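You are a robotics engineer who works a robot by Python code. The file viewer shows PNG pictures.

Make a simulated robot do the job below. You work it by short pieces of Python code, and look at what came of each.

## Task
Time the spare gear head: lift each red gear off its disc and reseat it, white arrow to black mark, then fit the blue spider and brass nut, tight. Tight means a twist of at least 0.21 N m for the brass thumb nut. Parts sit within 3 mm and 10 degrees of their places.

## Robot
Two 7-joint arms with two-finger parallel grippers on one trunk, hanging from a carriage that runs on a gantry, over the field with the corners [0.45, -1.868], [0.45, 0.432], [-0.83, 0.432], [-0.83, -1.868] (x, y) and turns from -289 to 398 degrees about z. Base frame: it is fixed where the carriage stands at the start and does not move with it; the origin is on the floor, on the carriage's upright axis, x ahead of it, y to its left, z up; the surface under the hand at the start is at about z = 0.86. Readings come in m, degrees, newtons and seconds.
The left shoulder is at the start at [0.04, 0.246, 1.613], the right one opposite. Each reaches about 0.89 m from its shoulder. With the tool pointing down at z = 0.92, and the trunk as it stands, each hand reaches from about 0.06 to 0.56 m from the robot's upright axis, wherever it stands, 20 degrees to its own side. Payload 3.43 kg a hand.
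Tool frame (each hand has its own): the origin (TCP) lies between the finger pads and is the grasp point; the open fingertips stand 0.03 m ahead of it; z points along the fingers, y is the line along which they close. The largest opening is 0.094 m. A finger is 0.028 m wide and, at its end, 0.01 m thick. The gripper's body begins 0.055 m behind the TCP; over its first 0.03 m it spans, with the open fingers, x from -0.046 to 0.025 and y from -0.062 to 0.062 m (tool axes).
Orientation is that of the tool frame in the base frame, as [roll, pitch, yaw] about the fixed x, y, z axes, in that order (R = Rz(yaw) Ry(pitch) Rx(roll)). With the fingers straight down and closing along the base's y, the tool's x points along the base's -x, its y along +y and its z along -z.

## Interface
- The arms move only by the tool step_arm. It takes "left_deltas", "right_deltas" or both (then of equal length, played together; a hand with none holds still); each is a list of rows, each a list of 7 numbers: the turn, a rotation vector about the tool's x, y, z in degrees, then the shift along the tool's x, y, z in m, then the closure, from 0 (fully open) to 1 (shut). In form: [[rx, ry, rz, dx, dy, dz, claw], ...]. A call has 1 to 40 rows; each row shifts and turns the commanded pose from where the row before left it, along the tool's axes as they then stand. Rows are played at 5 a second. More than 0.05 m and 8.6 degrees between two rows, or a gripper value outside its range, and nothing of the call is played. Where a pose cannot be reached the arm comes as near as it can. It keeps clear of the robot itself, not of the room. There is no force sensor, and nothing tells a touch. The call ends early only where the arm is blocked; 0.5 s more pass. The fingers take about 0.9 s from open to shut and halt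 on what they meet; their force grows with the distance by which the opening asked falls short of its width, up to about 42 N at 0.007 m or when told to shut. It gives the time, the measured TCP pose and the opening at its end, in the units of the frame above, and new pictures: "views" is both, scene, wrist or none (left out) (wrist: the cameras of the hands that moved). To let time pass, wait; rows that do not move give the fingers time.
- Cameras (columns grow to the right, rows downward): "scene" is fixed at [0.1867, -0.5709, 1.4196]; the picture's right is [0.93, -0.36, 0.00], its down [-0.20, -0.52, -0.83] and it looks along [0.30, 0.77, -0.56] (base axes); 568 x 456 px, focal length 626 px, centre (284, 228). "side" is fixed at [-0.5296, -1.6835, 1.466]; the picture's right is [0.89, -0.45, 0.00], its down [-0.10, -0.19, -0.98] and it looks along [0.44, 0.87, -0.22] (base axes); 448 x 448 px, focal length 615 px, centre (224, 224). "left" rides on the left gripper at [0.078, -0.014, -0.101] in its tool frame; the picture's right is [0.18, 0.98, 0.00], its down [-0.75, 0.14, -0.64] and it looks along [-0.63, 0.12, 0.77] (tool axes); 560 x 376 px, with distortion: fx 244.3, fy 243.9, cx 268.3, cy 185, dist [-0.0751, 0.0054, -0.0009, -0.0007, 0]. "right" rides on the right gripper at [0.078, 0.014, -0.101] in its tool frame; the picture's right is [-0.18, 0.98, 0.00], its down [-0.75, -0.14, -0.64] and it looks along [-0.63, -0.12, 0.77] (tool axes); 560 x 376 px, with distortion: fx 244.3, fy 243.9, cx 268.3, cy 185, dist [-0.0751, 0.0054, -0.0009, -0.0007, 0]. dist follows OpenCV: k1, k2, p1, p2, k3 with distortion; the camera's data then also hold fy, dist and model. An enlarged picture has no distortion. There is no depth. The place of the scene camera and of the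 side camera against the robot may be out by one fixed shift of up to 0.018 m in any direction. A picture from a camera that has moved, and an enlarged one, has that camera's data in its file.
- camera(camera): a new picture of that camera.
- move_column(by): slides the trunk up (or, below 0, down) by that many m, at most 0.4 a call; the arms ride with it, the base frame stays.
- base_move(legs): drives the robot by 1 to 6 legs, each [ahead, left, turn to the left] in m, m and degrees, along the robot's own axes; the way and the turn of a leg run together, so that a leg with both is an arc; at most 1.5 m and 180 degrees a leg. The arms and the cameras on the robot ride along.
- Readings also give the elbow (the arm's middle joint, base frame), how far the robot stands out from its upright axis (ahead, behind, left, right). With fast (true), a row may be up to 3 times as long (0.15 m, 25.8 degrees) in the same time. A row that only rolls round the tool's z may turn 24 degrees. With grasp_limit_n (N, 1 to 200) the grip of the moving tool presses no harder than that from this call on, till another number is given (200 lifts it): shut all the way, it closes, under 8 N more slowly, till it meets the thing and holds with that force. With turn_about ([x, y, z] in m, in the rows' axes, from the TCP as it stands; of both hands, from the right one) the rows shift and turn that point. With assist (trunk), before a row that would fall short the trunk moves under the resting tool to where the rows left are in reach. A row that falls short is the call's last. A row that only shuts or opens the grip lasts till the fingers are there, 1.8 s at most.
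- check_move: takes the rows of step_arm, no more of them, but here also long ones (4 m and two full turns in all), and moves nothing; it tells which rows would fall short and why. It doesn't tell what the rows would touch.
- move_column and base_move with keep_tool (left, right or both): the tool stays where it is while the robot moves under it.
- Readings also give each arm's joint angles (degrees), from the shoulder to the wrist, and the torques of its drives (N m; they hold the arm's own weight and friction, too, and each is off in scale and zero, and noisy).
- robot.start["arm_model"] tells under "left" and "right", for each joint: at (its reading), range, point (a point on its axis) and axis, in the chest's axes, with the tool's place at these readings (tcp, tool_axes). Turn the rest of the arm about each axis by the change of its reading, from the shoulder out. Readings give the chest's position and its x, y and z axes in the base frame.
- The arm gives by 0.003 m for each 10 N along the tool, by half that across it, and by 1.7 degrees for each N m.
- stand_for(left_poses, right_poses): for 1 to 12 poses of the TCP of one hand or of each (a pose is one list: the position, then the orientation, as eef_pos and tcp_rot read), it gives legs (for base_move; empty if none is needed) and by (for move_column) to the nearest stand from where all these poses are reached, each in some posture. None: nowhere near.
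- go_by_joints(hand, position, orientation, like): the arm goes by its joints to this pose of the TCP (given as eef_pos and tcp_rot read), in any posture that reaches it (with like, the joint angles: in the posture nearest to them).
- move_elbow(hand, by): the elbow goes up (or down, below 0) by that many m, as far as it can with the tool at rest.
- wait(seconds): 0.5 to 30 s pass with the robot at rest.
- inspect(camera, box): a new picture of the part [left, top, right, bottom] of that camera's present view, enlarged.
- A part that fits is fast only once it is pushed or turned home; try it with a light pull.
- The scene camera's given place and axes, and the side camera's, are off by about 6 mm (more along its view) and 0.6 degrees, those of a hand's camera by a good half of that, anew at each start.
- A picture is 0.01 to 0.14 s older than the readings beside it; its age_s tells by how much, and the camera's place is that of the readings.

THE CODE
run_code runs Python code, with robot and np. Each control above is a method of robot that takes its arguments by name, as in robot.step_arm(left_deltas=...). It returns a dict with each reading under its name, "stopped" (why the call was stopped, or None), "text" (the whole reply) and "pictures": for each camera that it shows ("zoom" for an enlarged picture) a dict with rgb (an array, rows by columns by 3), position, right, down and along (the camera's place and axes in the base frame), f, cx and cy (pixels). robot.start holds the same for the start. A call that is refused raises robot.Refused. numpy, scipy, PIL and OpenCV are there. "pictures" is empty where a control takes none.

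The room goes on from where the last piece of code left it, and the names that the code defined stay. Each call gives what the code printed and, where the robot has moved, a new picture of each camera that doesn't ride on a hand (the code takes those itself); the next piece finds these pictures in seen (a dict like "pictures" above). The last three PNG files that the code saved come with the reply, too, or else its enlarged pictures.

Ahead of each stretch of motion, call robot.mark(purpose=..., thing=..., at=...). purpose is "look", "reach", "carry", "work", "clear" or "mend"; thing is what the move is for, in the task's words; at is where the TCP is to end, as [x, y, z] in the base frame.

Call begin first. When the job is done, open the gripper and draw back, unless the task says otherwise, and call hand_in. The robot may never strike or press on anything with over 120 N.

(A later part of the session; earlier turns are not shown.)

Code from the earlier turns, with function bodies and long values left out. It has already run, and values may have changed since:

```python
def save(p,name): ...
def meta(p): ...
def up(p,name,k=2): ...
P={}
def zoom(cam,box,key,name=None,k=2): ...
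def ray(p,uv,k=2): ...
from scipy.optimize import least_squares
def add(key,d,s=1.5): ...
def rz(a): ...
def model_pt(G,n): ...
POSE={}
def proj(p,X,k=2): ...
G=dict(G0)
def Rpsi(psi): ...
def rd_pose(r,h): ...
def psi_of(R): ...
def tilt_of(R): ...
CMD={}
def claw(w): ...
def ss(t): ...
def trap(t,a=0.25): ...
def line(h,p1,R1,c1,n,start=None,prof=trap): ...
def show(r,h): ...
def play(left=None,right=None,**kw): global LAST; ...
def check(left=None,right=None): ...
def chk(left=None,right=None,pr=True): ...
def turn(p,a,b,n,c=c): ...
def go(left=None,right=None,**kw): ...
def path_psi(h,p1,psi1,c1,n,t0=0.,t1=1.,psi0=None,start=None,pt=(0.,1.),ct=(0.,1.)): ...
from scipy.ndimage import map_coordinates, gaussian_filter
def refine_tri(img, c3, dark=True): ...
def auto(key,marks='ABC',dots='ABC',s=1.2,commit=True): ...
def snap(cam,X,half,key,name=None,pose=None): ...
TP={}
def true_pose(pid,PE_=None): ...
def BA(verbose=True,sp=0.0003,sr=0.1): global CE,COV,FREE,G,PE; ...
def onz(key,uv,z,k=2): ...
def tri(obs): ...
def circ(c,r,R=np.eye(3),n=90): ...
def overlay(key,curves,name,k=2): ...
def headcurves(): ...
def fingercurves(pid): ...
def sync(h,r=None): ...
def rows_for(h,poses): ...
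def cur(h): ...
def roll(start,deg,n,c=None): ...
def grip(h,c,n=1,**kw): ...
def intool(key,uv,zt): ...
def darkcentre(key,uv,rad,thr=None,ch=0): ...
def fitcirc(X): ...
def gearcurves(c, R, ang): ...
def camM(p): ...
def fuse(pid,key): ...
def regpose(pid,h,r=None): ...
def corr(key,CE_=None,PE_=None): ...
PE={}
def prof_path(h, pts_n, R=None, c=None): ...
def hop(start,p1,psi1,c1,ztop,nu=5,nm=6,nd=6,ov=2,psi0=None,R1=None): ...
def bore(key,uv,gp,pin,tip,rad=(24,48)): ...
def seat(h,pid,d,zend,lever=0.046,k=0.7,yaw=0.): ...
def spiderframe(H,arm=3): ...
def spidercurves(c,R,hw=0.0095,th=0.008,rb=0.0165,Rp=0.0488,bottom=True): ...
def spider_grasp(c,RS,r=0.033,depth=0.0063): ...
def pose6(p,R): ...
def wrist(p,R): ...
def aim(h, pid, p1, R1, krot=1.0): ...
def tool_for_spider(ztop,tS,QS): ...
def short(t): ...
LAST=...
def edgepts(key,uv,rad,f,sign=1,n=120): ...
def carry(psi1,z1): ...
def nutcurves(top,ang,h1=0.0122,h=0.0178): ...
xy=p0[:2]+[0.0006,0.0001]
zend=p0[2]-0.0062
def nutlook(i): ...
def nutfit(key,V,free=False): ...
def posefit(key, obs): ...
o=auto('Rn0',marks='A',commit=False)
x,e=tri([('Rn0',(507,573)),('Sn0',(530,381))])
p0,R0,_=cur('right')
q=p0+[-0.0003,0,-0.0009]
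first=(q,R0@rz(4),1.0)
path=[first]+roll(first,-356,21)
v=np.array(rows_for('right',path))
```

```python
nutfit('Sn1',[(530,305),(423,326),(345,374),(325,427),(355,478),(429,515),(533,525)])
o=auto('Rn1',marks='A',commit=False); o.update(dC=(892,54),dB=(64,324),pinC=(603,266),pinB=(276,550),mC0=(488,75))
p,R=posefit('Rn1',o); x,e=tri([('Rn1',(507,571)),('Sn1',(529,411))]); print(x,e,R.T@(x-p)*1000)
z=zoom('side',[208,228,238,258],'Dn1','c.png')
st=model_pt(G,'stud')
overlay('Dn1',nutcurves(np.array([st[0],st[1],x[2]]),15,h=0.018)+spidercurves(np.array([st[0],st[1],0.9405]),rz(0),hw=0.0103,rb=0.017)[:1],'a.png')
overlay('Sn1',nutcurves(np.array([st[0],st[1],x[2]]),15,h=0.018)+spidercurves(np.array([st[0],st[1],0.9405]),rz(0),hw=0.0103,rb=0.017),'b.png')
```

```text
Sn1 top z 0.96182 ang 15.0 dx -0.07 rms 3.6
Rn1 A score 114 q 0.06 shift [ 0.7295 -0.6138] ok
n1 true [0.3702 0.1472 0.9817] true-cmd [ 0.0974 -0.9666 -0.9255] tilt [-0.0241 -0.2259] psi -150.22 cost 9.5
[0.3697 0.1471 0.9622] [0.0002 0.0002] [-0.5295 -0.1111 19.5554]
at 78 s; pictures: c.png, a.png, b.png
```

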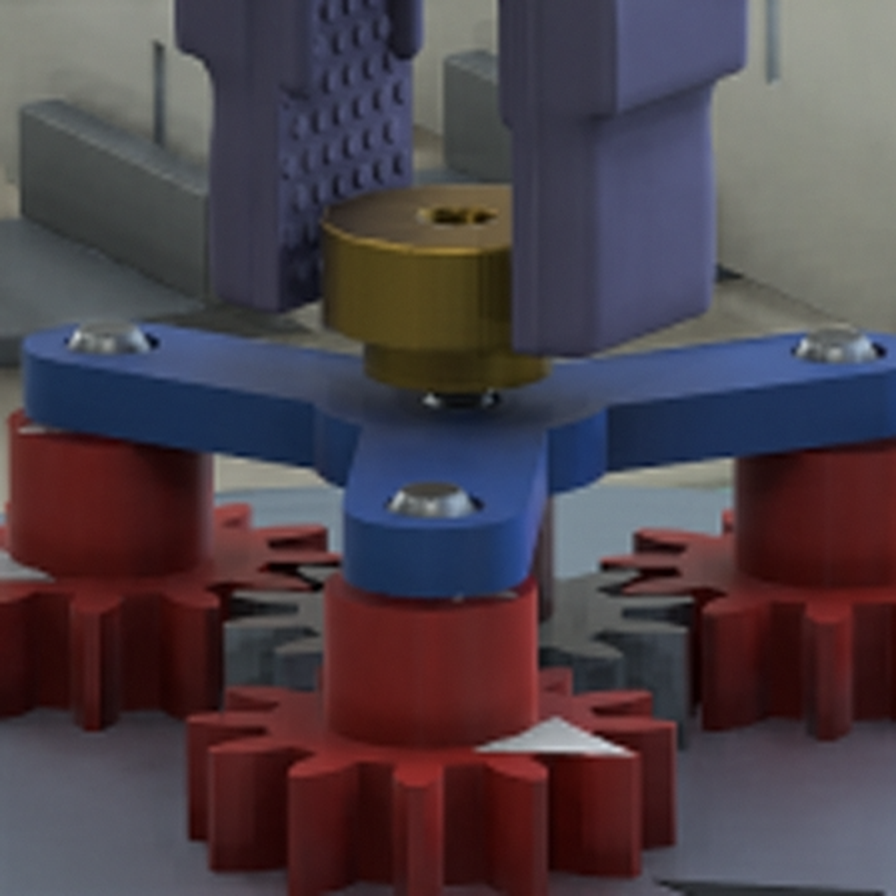

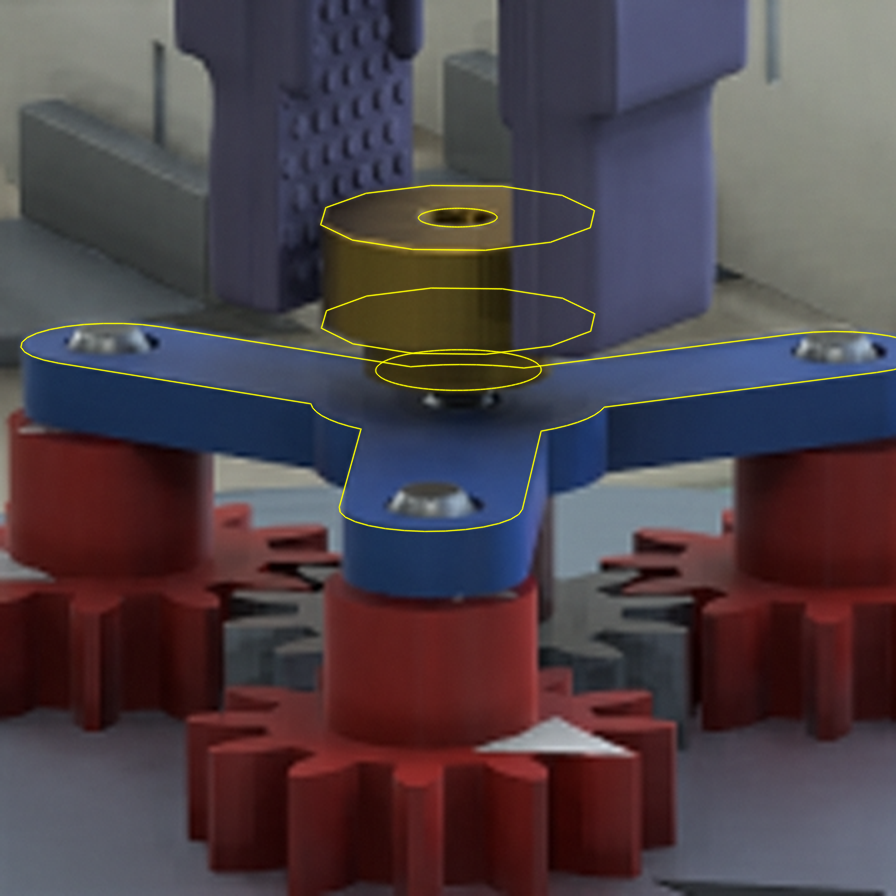

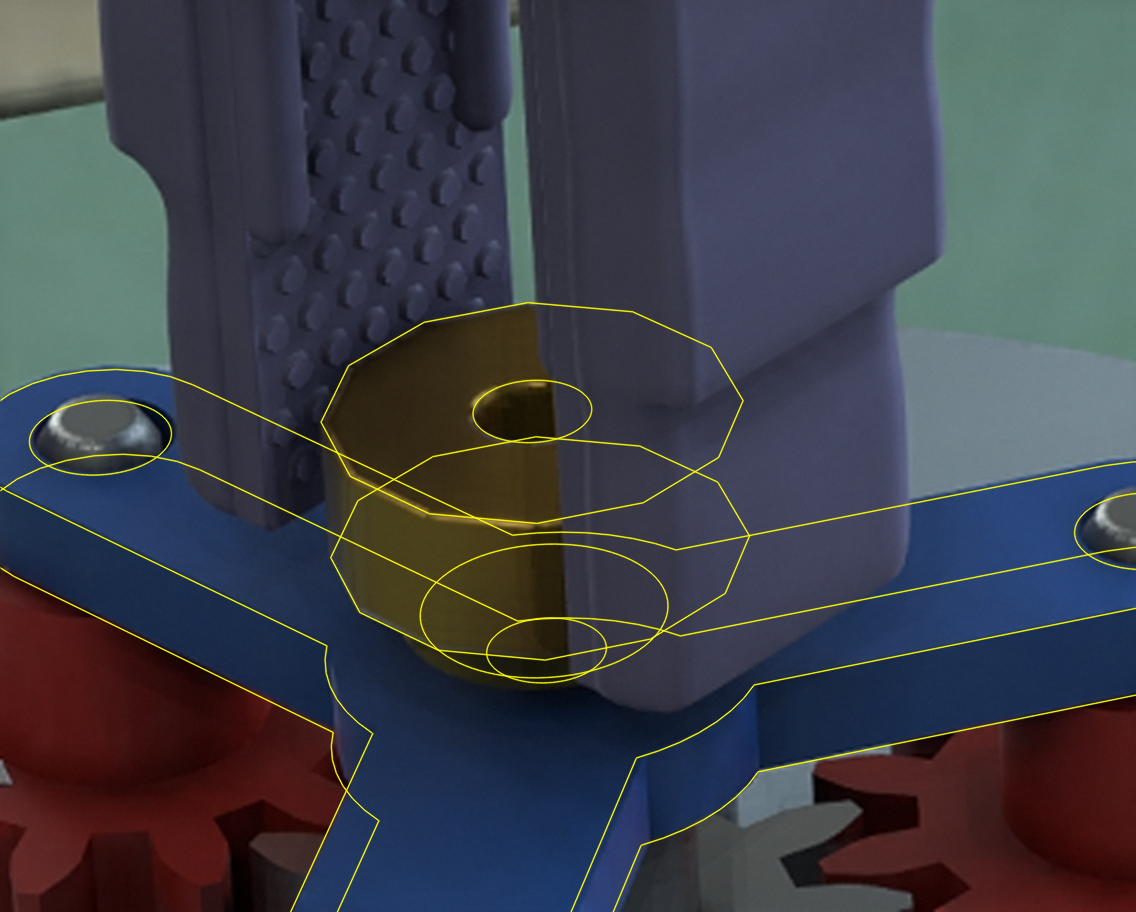

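```python
cU=claw(0.041)
p0,R0,_=cur('right')
robot.mark(purpose='work',thing='brass nut',at=[float(v) for v in p0])
op=(p0,R0,cU)
r=go(right=[op]+roll(op,360,19))
zoom('scene',[200,185,255,235],'Sn2','c.png')
assert r is not None and r['stopped'] is None
cl=(p0,CMD['right']['R'],1.0)
first=(p0+[0,0,-0.0013],cl[1]@rz(4),1.0)
r=go(right=[cl,first]+roll(first,-356,21),grasp_limit_n=20)
nutlook(3)
```

```text
right t 82.4 stop None pos [0.37   0.1461 0.9835] err mm [-0.0886 -2.0552  0.8589] psi -150.10 rot err [-0.2599 -0.1498 -0.1   ] w 0.0406
   q [31.5, 11.2, -62.4, 73.8, -75.6, -56.4, -79.9] tau [15.23, -2.8, 5.35, 6.76, 0.2, 0.05, -0.22] chest [-0.0004, 0.1749, 1.5618]
right t 88.4 stop None pos [0.3693 0.1473 0.9823] err mm [-0.7886 -0.8552  0.9589] psi -150.50 rot err [ 0.0868  0.0496 -0.5   ] w 0.0308
   q [2.1, -9.5, -36.1, 78.6, 57.9, -82.4, 129.4] tau [11.01, -6.13, -0.23, 8.51, 0.29, 0.72, -0.16] chest [-0.0007, 0.1751, 1.5622]
pose [0.3701 0.147  0.9816]
at 88 s; pictures: scene, side, c.png, a.png, b.png
```

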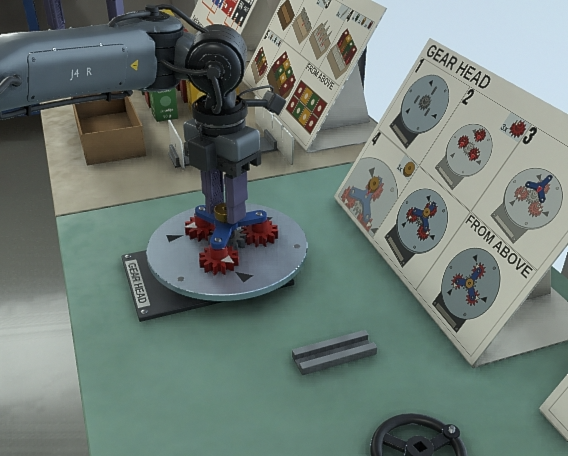

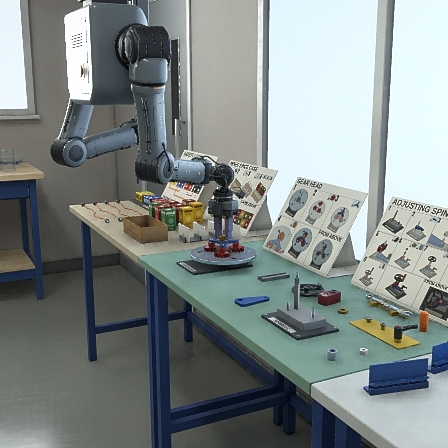

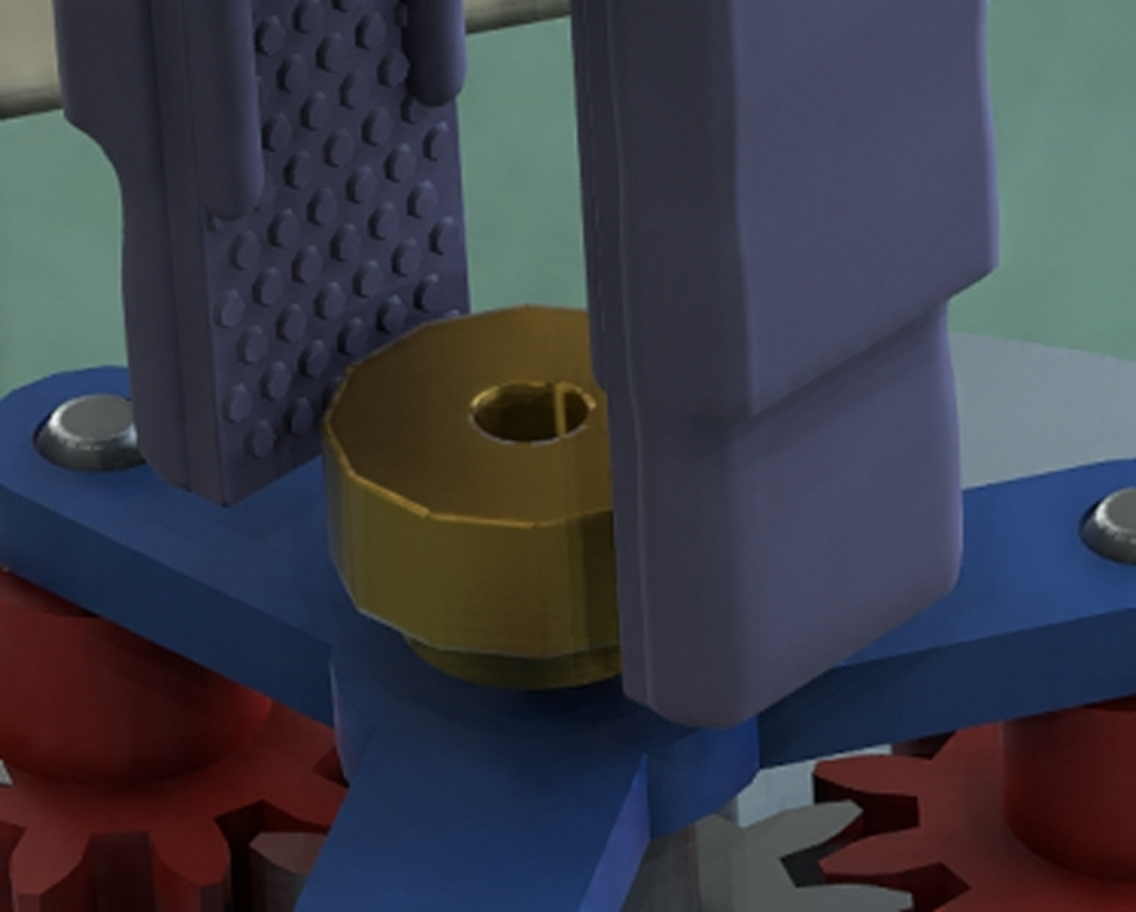

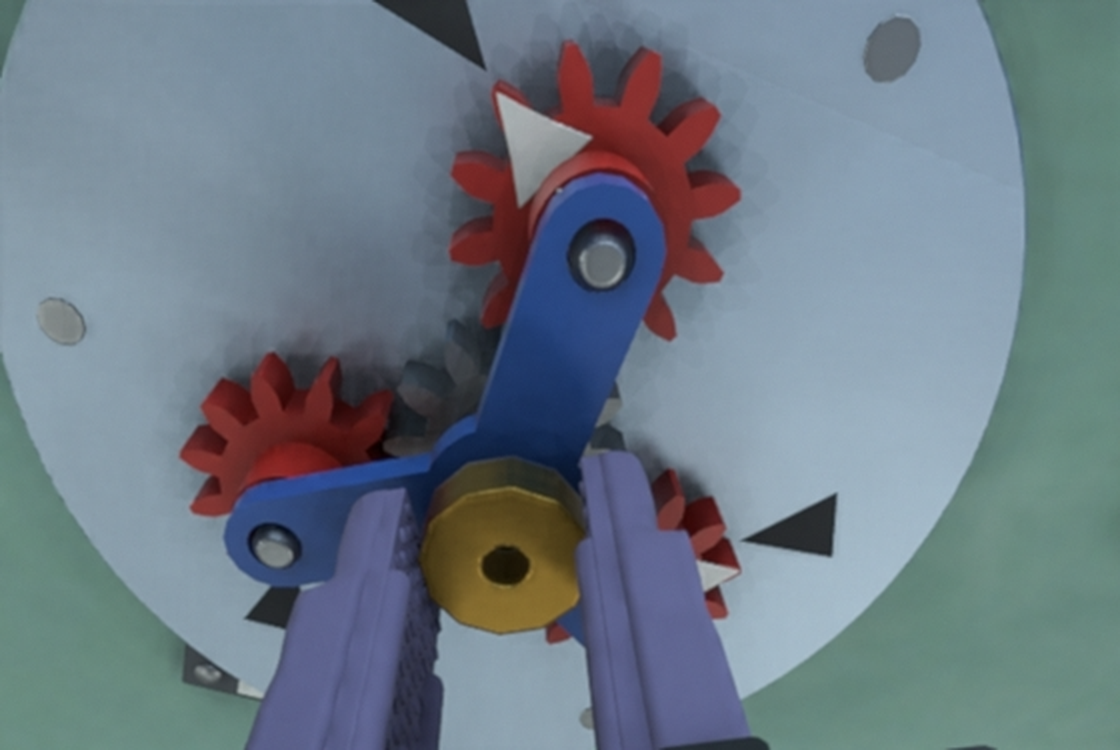

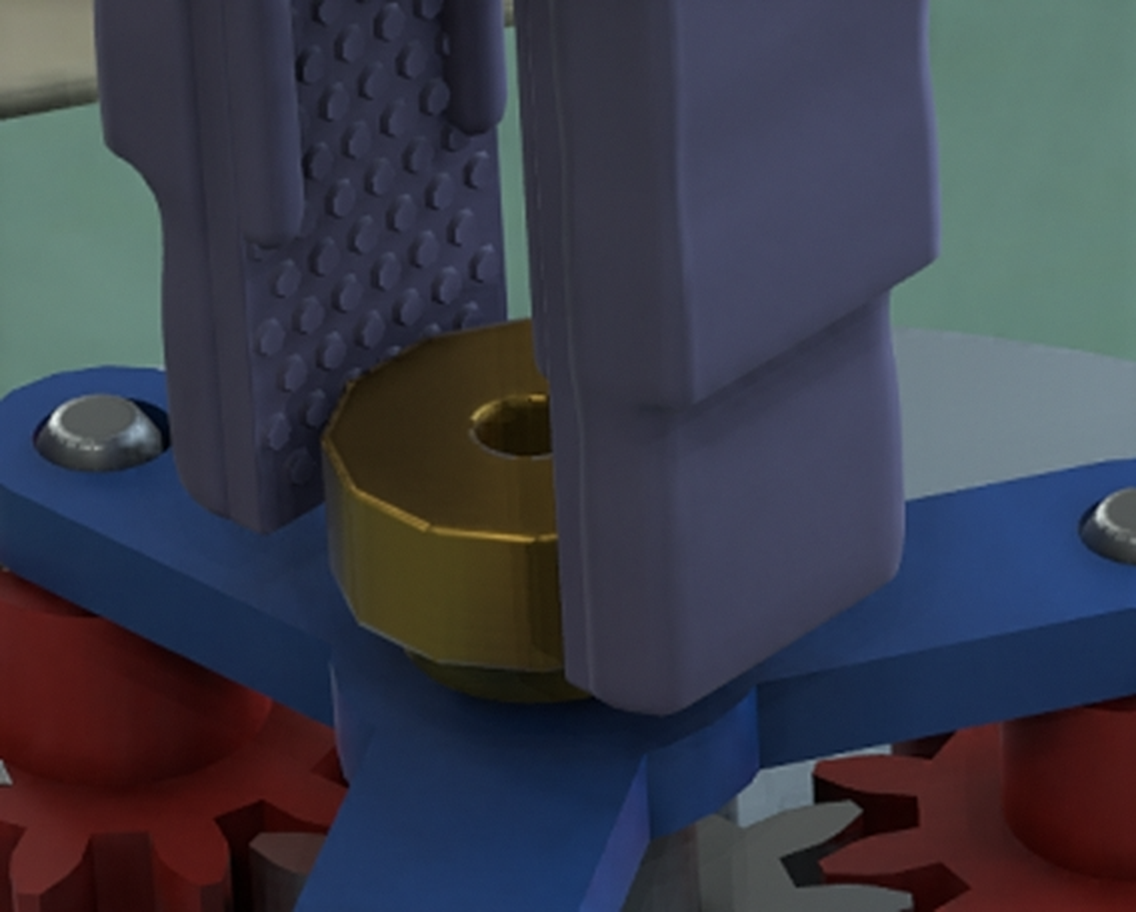

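```python
nutfit('Sn3',[(423,340),(346,389),(326,442),(356,493),(430,529),(534,539)])
def stroke(deg=360,dz_open=-0.001,dz_turn=-0.0006,force=20,back=360):
    p0,R0,_=cur('right')
    op=(p0,R0,cU); o2=(p0+[0,0,dz_open],R0@rz(-4),cU)
    r=go(right=[op,o2]+roll(o2,back-4,int(np.ceil((back-4)/19))))
    assert r is not None and r['stopped'] is None
    p0,R0,_=cur('right'); cl=(p0,R0,1.0); first=(p0+[0,0,dz_turn],R0@rz(4),1.0)
    return go(right=[cl,first]+roll(first,-(deg-4),int(np.ceil((deg-4)/17))),grasp_limit_n=force)
robot.mark(purpose='work',thing='brass nut',at=[float(v) for v in CMD['right']['p']+[0,0,-0.0016]])
r=stroke()
nutlook(4)
z=zoom('side',[208,228,238,258],'Dn4','c.png')
```

```text
Sn3 top z 0.96056 ang 15.5 dx -0.15 rms 3.5
right t 93.3 stop None pos [0.3698 0.1468 0.9798] err mm [-0.2886 -1.3552 -0.5411] psi -150.10 rot err [-0.21   -0.2364 -0.1003] w 0.0407
   q [32.0, 11.5, -63.7, 73.8, -74.4, -55.6, -80.0] tau [15.13, -2.18, 4.7, 7.55, 0.04, 0.07, -0.2] chest [-0.0004, 0.1749, 1.5622]
right t 99.4 stop None pos [0.3705 0.1476 0.9794] err mm [ 0.4114 -0.5552 -0.3411] psi -150.40 rot err [ 0.0868  0.0497 -0.4   ] w 0.0306
   q [1.9, -9.5, -35.8, 78.4, 56.7, -82.0, 130.3] tau [11.84, -5.16, -0.54, 9.76, 0.5, 0.23, -0.21] chest [-0.0006, 0.1753, 1.5622]
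pose [0.3705 0.1469 0.9792]
at 99 s; pictures: scene, side, a.png, b.png, c.png
```

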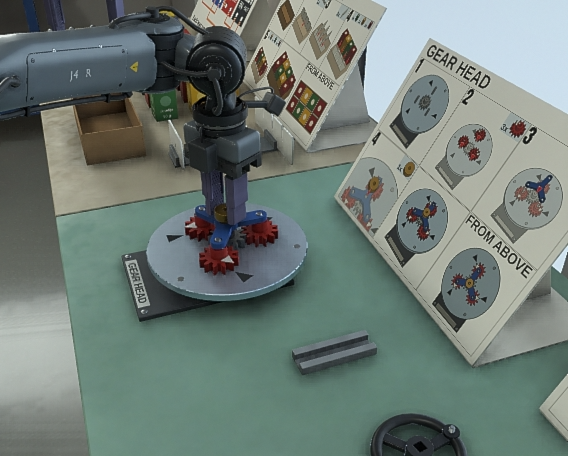

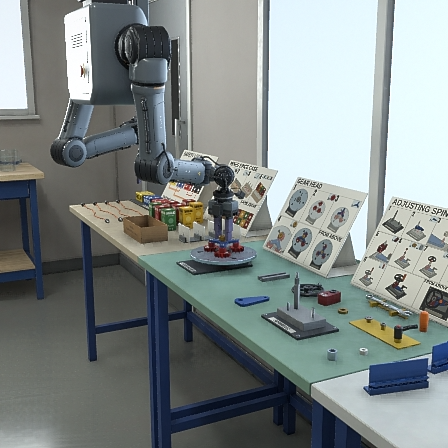

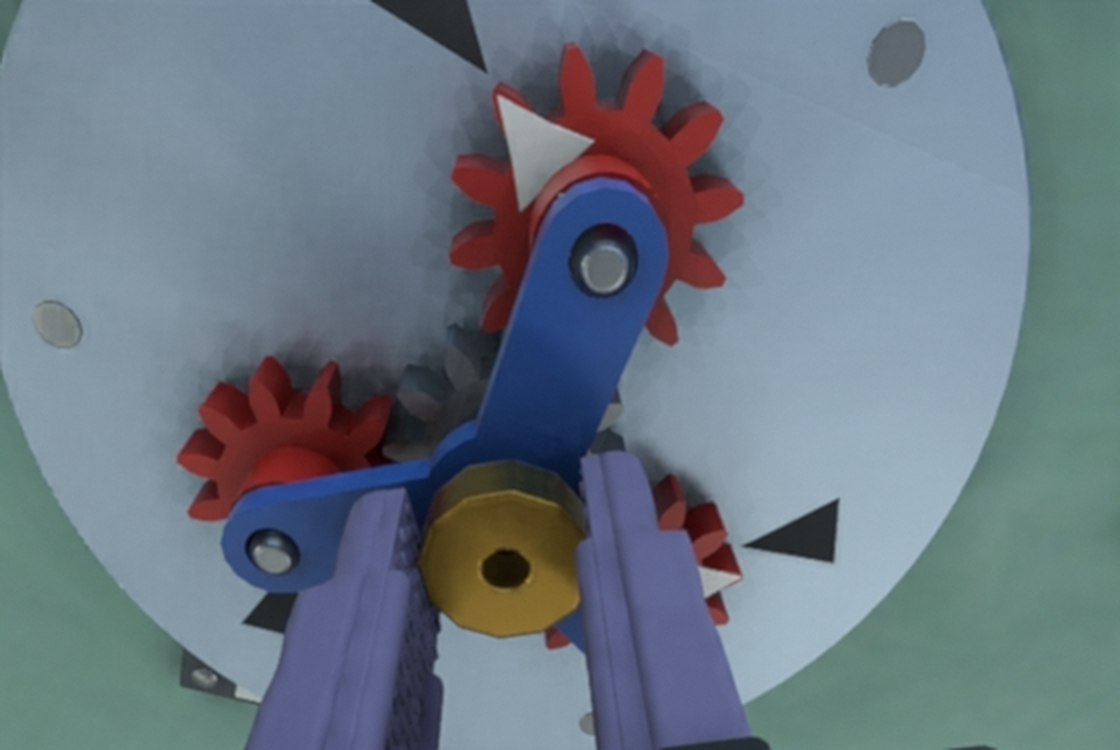

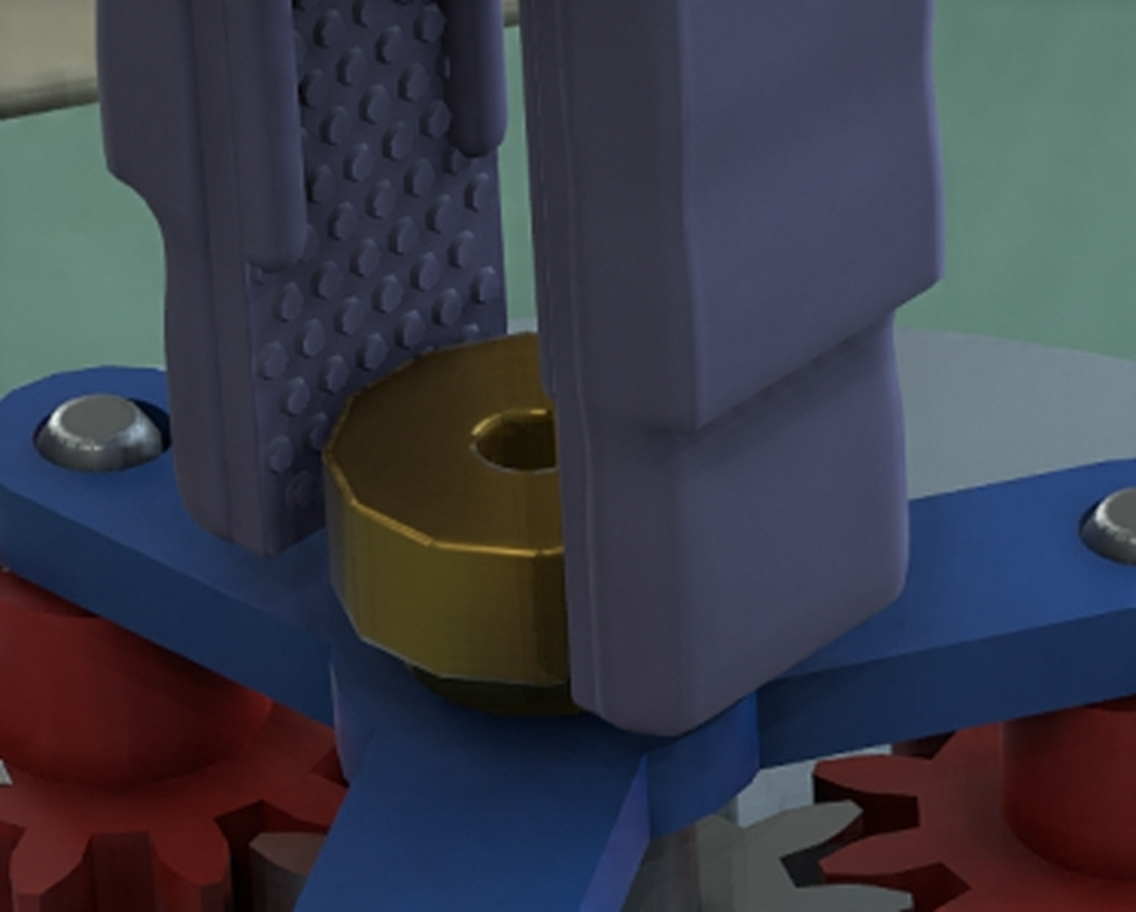

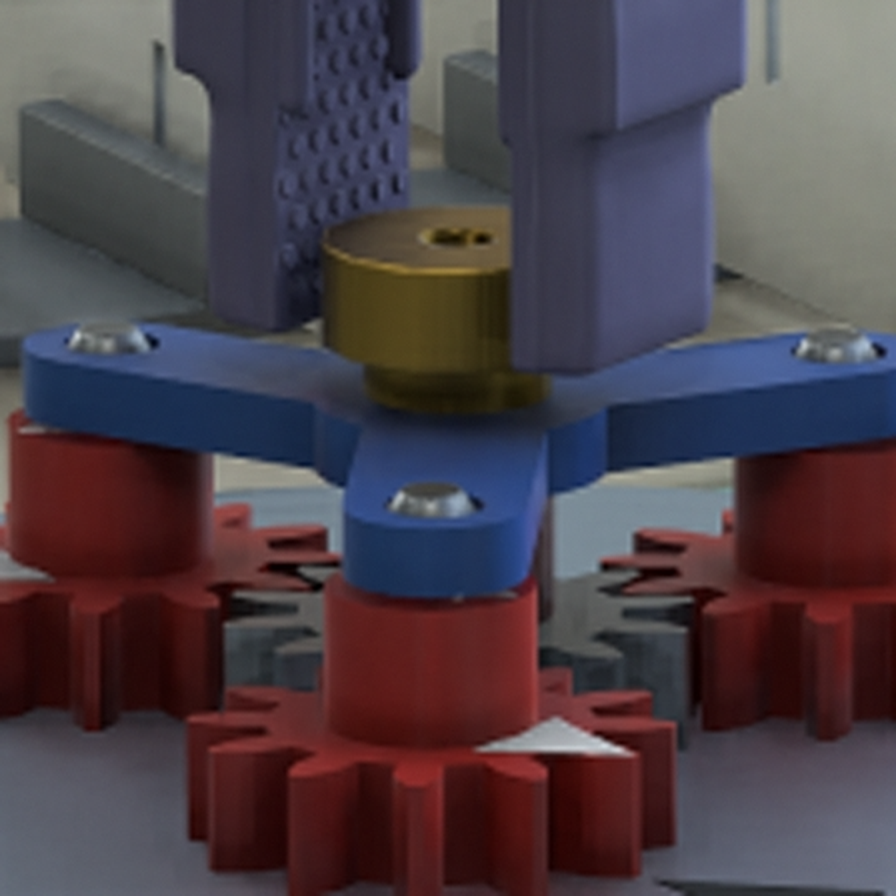

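```python
nutfit('Sn4',[(529,334),(424,355),(347,403),(327,456),(357,507),(431,543),(535,553)])
p0,R0,_=cur('right')
for back in (450,420,390):
    op=(p0,R0,cU); a=[op]+roll(op,back,12); b=roll(a[-1],-(back+20),14)
    t=None
    try: t=chk(right=a,pr=False)
    except Exception as ex: t=str(ex)
    print(back,short(t))
```

```text
Sn4 top z 0.95929 ang 15.3 dx -0.11 rms 3.4
450 ok
420 ok
390 ok
at 99 s; pictures: scene, side
```

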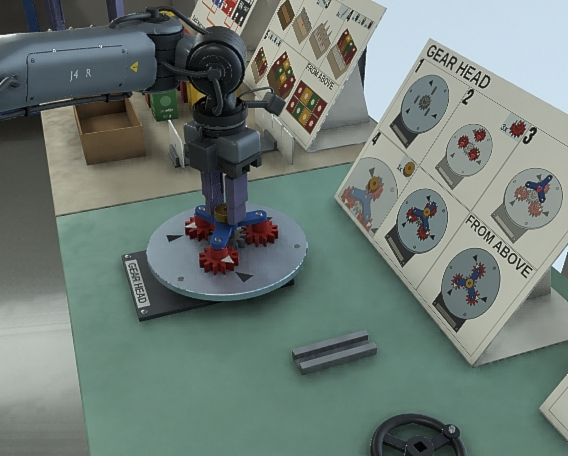

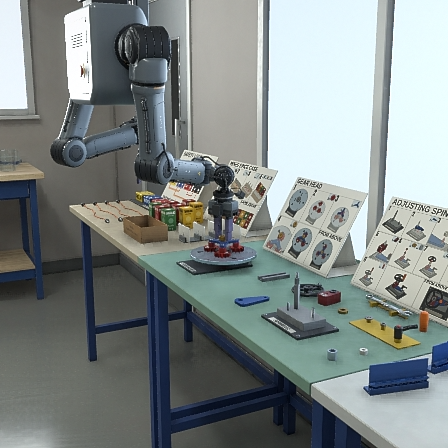

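```python
robot.mark(purpose='work',thing='brass nut',at=[float(v) for v in CMD['right']['p']+[0,0,-0.0013]])
r=stroke(deg=360,dz_open=-0.0006,dz_turn=-0.0007,force=13,back=450)
nutlook(5)
z=zoom('side',[208,228,238,258],'Dn5','c.png')
```

```text
right t 105.3 stop None pos [0.3717 0.1462 0.979 ] err mm [ 1.6114 -1.9552 -0.1411] psi -59.80 rot err [-0.0364 -0.1367  0.2001] w 0.0407
   q [47.6, 13.1, -89.2, 75.7, -67.8, -37.1, -155.3] tau [16.81, -1.48, 6.89, 5.67, 0.13, 0.05, -0.18] chest [-0.0006, 0.1761, 1.5613]
right t 111.4 stop None pos [0.3703 0.1476 0.9778] err mm [ 0.2114 -0.5552 -0.6411] psi -59.80 rot err [ 0.  -0.   0.2] w 0.0307
   q [0.6, -1.6, -34.9, 84.6, 12.8, -85.9, 82.1] tau [10.27, -5.96, -0.4, 9.97, 0.05, -0.09, -0.28] chest [-0.0006, 0.1761, 1.5617]
pose [0.371 0.147 0.978]
at 111 s; pictures: scene, side, a.png, b.png, c.png
```

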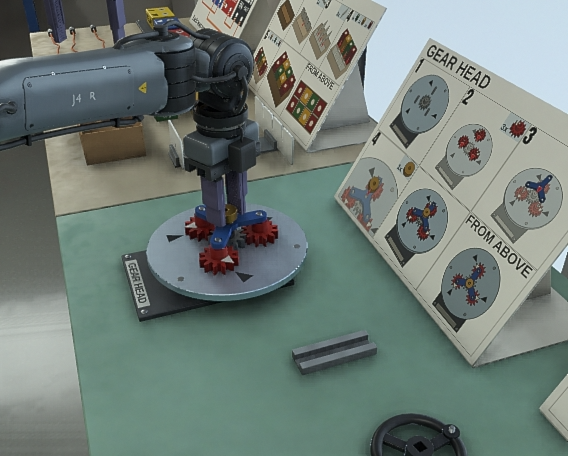

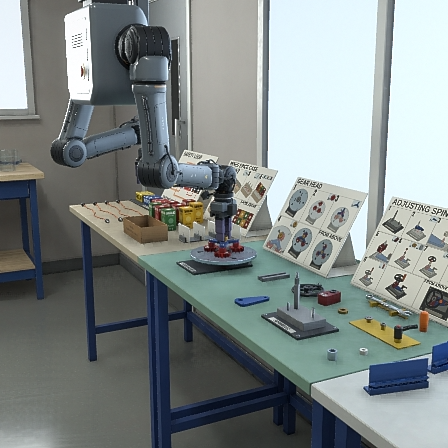

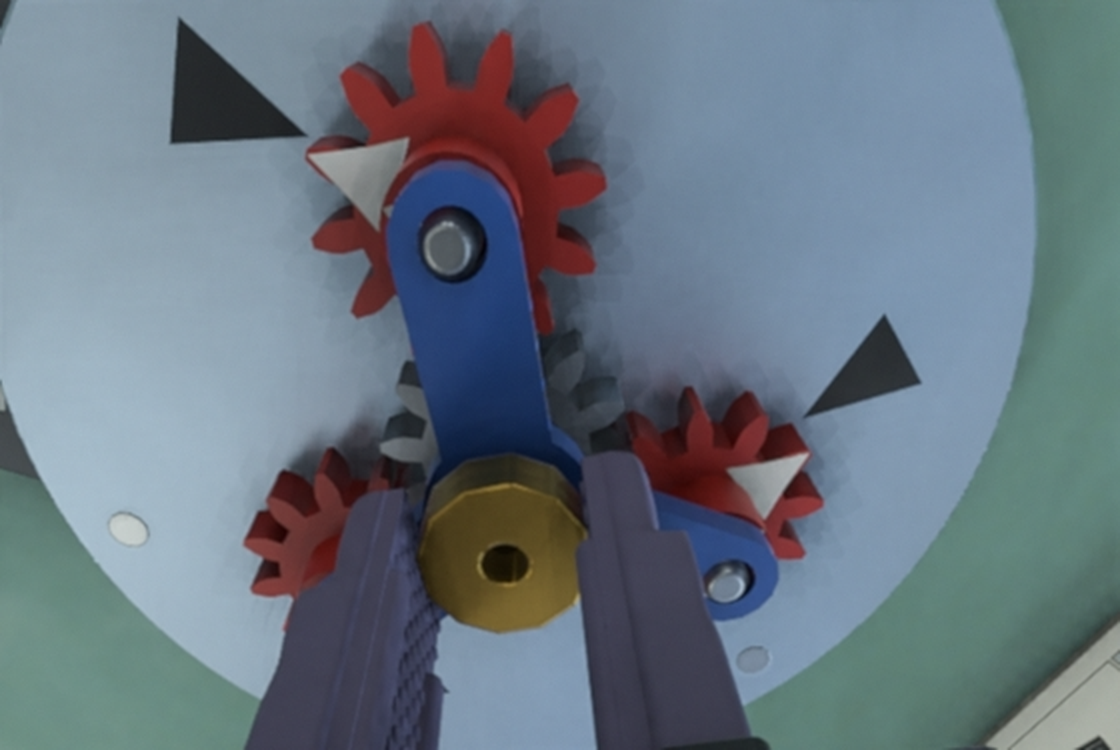

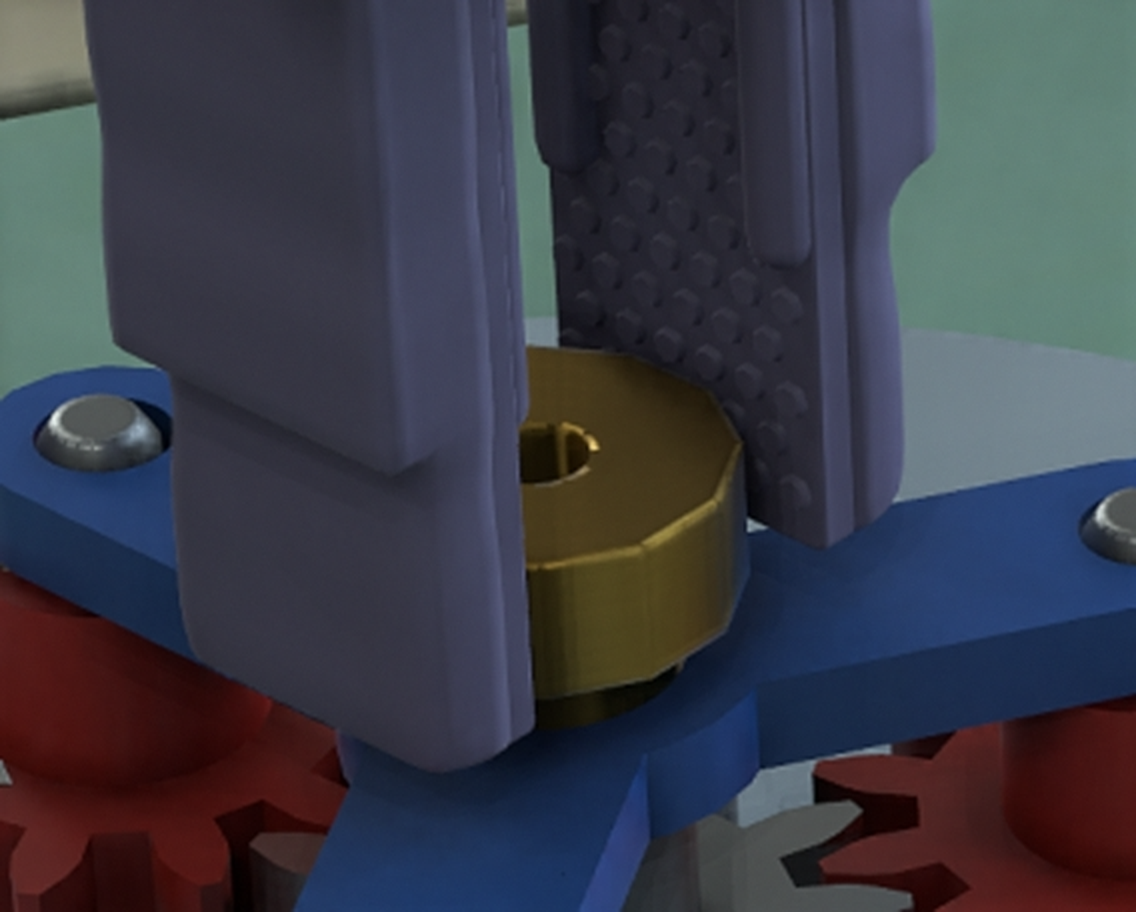

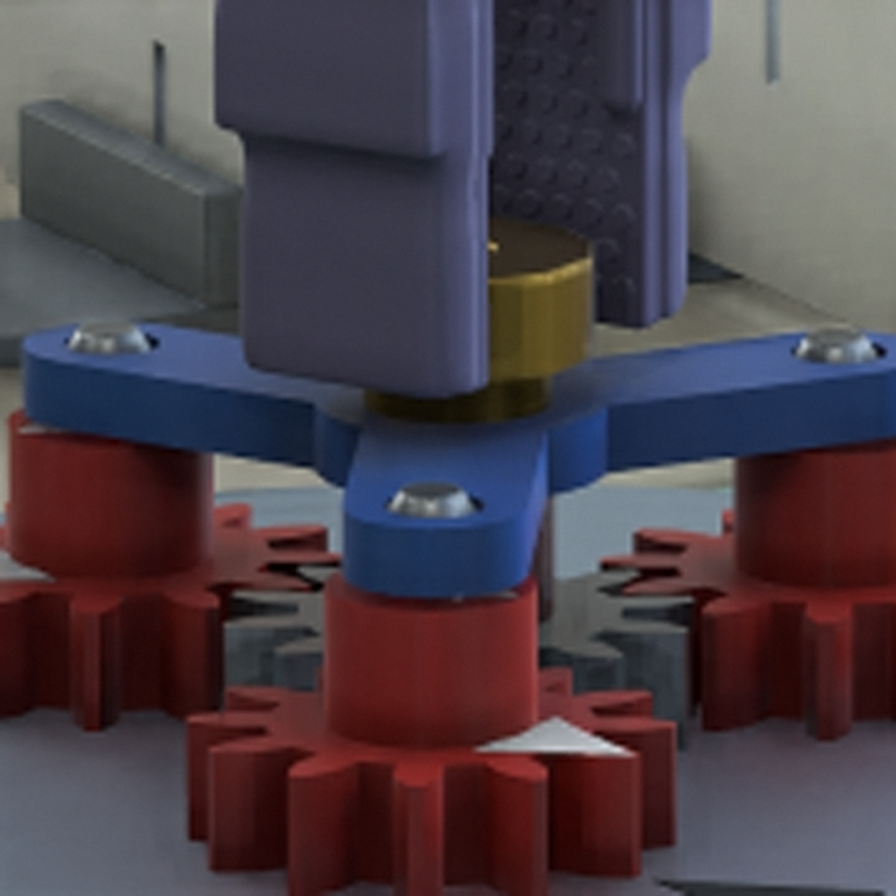

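```python
nutfit('Sn5',[(632,355),(709,390),(741,443),(718,499),(644,544),(538,567)])
NK=[0]
def nutangle(name=None):
    NK[0]+=1; key='Ra%d'%NK[0]; zoom('right',[200,95,330,195],key,name); POSE[key]='n5'
    img=np.asarray(P[key]['rgb']).astype(float); y=gaussian_filter(img[...,0]-img[...,2],0.8)
    p,R,_=true_pose('n5'); cam=corr(key); zt=0.0200
    c=intool('Rn5',(505,564),zt)
    # the far rim of the top face stands out against the disc
    an=np.radians(np.arange(130,231,2.0)); rr=np.arange(0.0135,0.0185,0.00005); pts=[]
    for a in an:
        X=p+(c+np.stack([rr*np.cos(a),rr*np.sin(a),0*rr],1))@R.T; uv=proj(cam,X,1)
        v=map_coordinates(y,[uv[:,1],uv[:,0]],order=3,mode='nearest'); g=-np.gradient(v); w=np.clip(g-0.6*g.max(),0,None); r_=(w@rr)/w.sum(); pts.append([r_*np.cos(a),r_*np.sin(a)])
    pts=np.array(pts); best=None
    def f(q):
        d=pts-q[:2]; a=(np.arctan2(d[:,1],d[:,0])-q[2]+np.pi/12)%(np.pi/6)-np.pi/12
        return (np.hypot(*d.T)*np.cos(a)-q[3])*1000
    for ph in (0,10,20):
        s=least_squares(f,[0,0,np.radians(ph),0.0154],loss='soft_l1',f_scale=0.05,x_scale=[1e-3,1e-3,0.1,1e-3])
        if best is None or s.cost<best.cost: best=s
    return (np.degrees(best.x[2])+15)%30-15,np.median(np.abs(best.fun))
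print(nutangle('a.png'),nutangle())
def twist(deg,n=3):
    r=go(right=roll(cur('right'),-deg,n)); a=nutangle('a.png'); print('   nut in hand %.1f (fit %.3f)'%a); return r,a[0]
a0=nutangle()[0]; LOG=[]
robot.mark(purpose='work',thing='brass nut',at=[float(v) for v in CMD['right']['p']])
for i in range(4):
    r,a=twist(20); LOG.append((psi_of(CMD['right']['R']),r['right_joint torques'][6],r['right_grip_width'],a))
    if r['right_joint torques'][6]>-0.08 or abs(a-a0)>2.5: break
print(LOG)
```

```text
Sn5 top z 0.95829 ang 15.2 dx -0.07 rms 1.0
(np.float64(-0.05432630634607705), np.float64(0.005165336344613303)) (np.float64(-0.00882753449034368), np.float64(0.0039979796113073784))
right t 112.9 stop None pos [0.37   0.148  0.9779] err mm [-0.0886 -0.1552 -0.5411] psi -79.80 rot err [-0.1335  0.1794  0.1998] w 0.031
   q [0.9, -2.7, -36.2, 83.6, 23.0, -85.8, 93.0] tau [12.02, -8.63, 0.0, 11.91, 0.01, 0.28, -0.2] chest [-0.0009, 0.1759, 1.5617]
   nut in hand -2.4 (fit 0.019)
right t 114.2 stop None pos [0.3699 0.1482 0.9787] err mm [-0.1886  0.0448  0.2589] psi -99.80 rot err [0.1157 0.0813 0.2001] w 0.0314
   q [1.1, -4.1, -37.0, 82.7, 33.3, -85.4, 103.6] tau [10.42, -5.98, -0.29, 11.22, 0.18, 0.29, -0.18] chest [-0.0009, 0.1761, 1.5617]
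   nut in hand 8.0 (fit 0.104)
[(np.float64(-79.99999999999997), -0.2, 0.031, np.float64(-2.4463732398178735)), (np.float64(-99.99999999999997), -0.18, 0.0314, np.float64(7.957127704261861))]
at 114 s; pictures: scene, side, a.png
```

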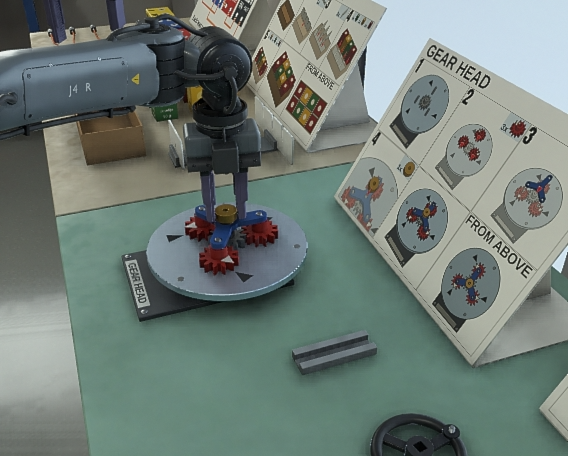

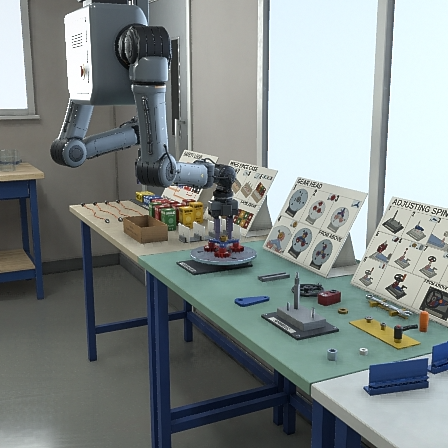

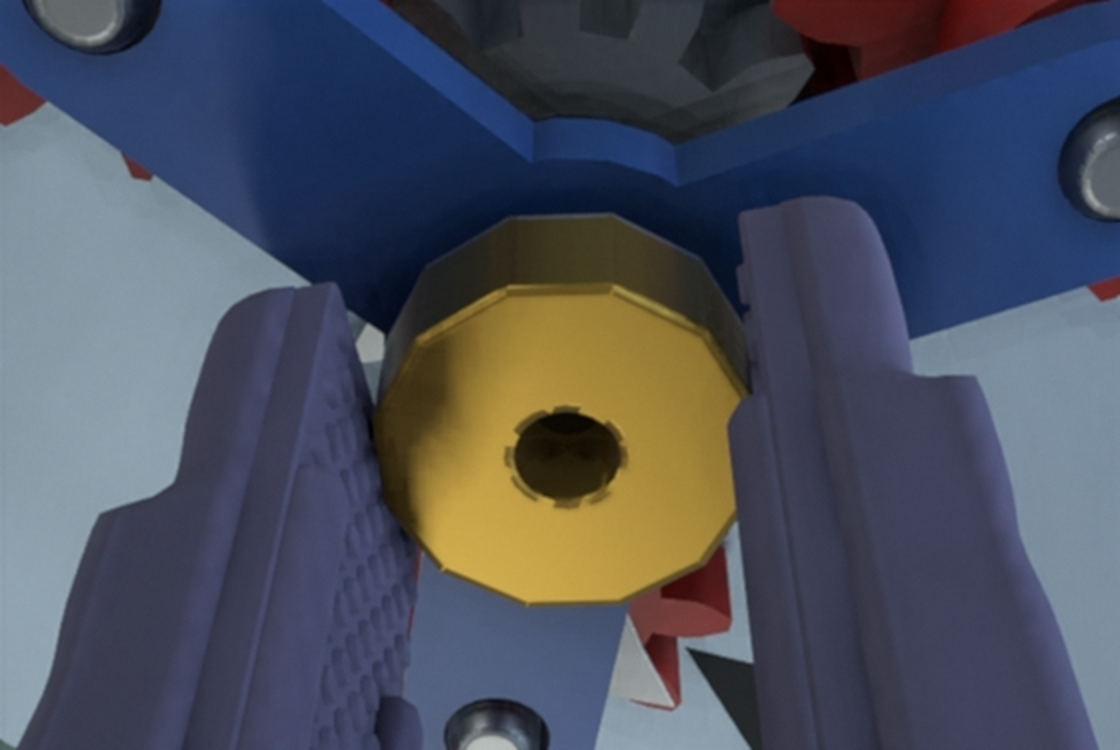

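```python
def torque(n=5,first=None):
    global LAST
    T=[] if first is None else [first['right_joint torques'][6]]
    for i in range(n):
        r=robot.wait(seconds=0.5); LAST=r; T.append(r['right_joint torques'][6])
    p,R=rd_pose(r,'right')
    print('   tau7',T,'mean %.3f'%np.mean(T),'psi-cmd %.2f'%(psi_of(R)-psi_of(CMD['right']['R'])),'w',r['right_grip_width']); return np.mean(T)
def nutworld(name=None):
    NK[0]+=1; key='Sa%d'%NK[0]; zoom('scene',[208,196,244,226],key,name); return key
k0=nutworld('b.png')
path=roll(cur('right'),-8,2)
r=go(right=path)
r=grip('right',1.0,grasp_limit_n=25)
t0=torque(3,r); print(nutangle('a.png'))
k1=nutworld('c.png')
```

```text
right t 115.4 stop None pos [0.3699 0.148  0.9791] err mm [-0.1886 -0.1552  0.6589] psi -108.10 rot err [-0.0951  0.031  -0.1   ] w 0.0306
   q [1.3, -4.6, -37.4, 82.2, 37.7, -85.2, 108.0] tau [11.37, -6.27, 0.47, 10.28, 0.16, 0.3, -0.22] chest [-0.0009, 0.1762, 1.5617]
right t 115.7 stop None pos [0.3699 0.148  0.9791] err mm [-0.1886 -0.1552  0.6589] psi -108.10 rot err [-0.0951  0.031  -0.1   ] w 0.0305
   q [1.3, -4.6, -37.4, 82.2, 37.7, -85.2, 108.0] tau [10.89, -6.66, 0.47, 10.47, 0.03, 0.35, -0.42] chest [-0.0009, 0.1762, 1.5617]
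   tau7 [-0.42, -0.22, -0.09, -0.41] mean -0.285 psi-cmd -0.10 w 0.0306
(np.float64(0.019261467460895076), np.float64(0.02470593185372426))
at 117 s; pictures: scene, side, b.png, a.png, c.png
```

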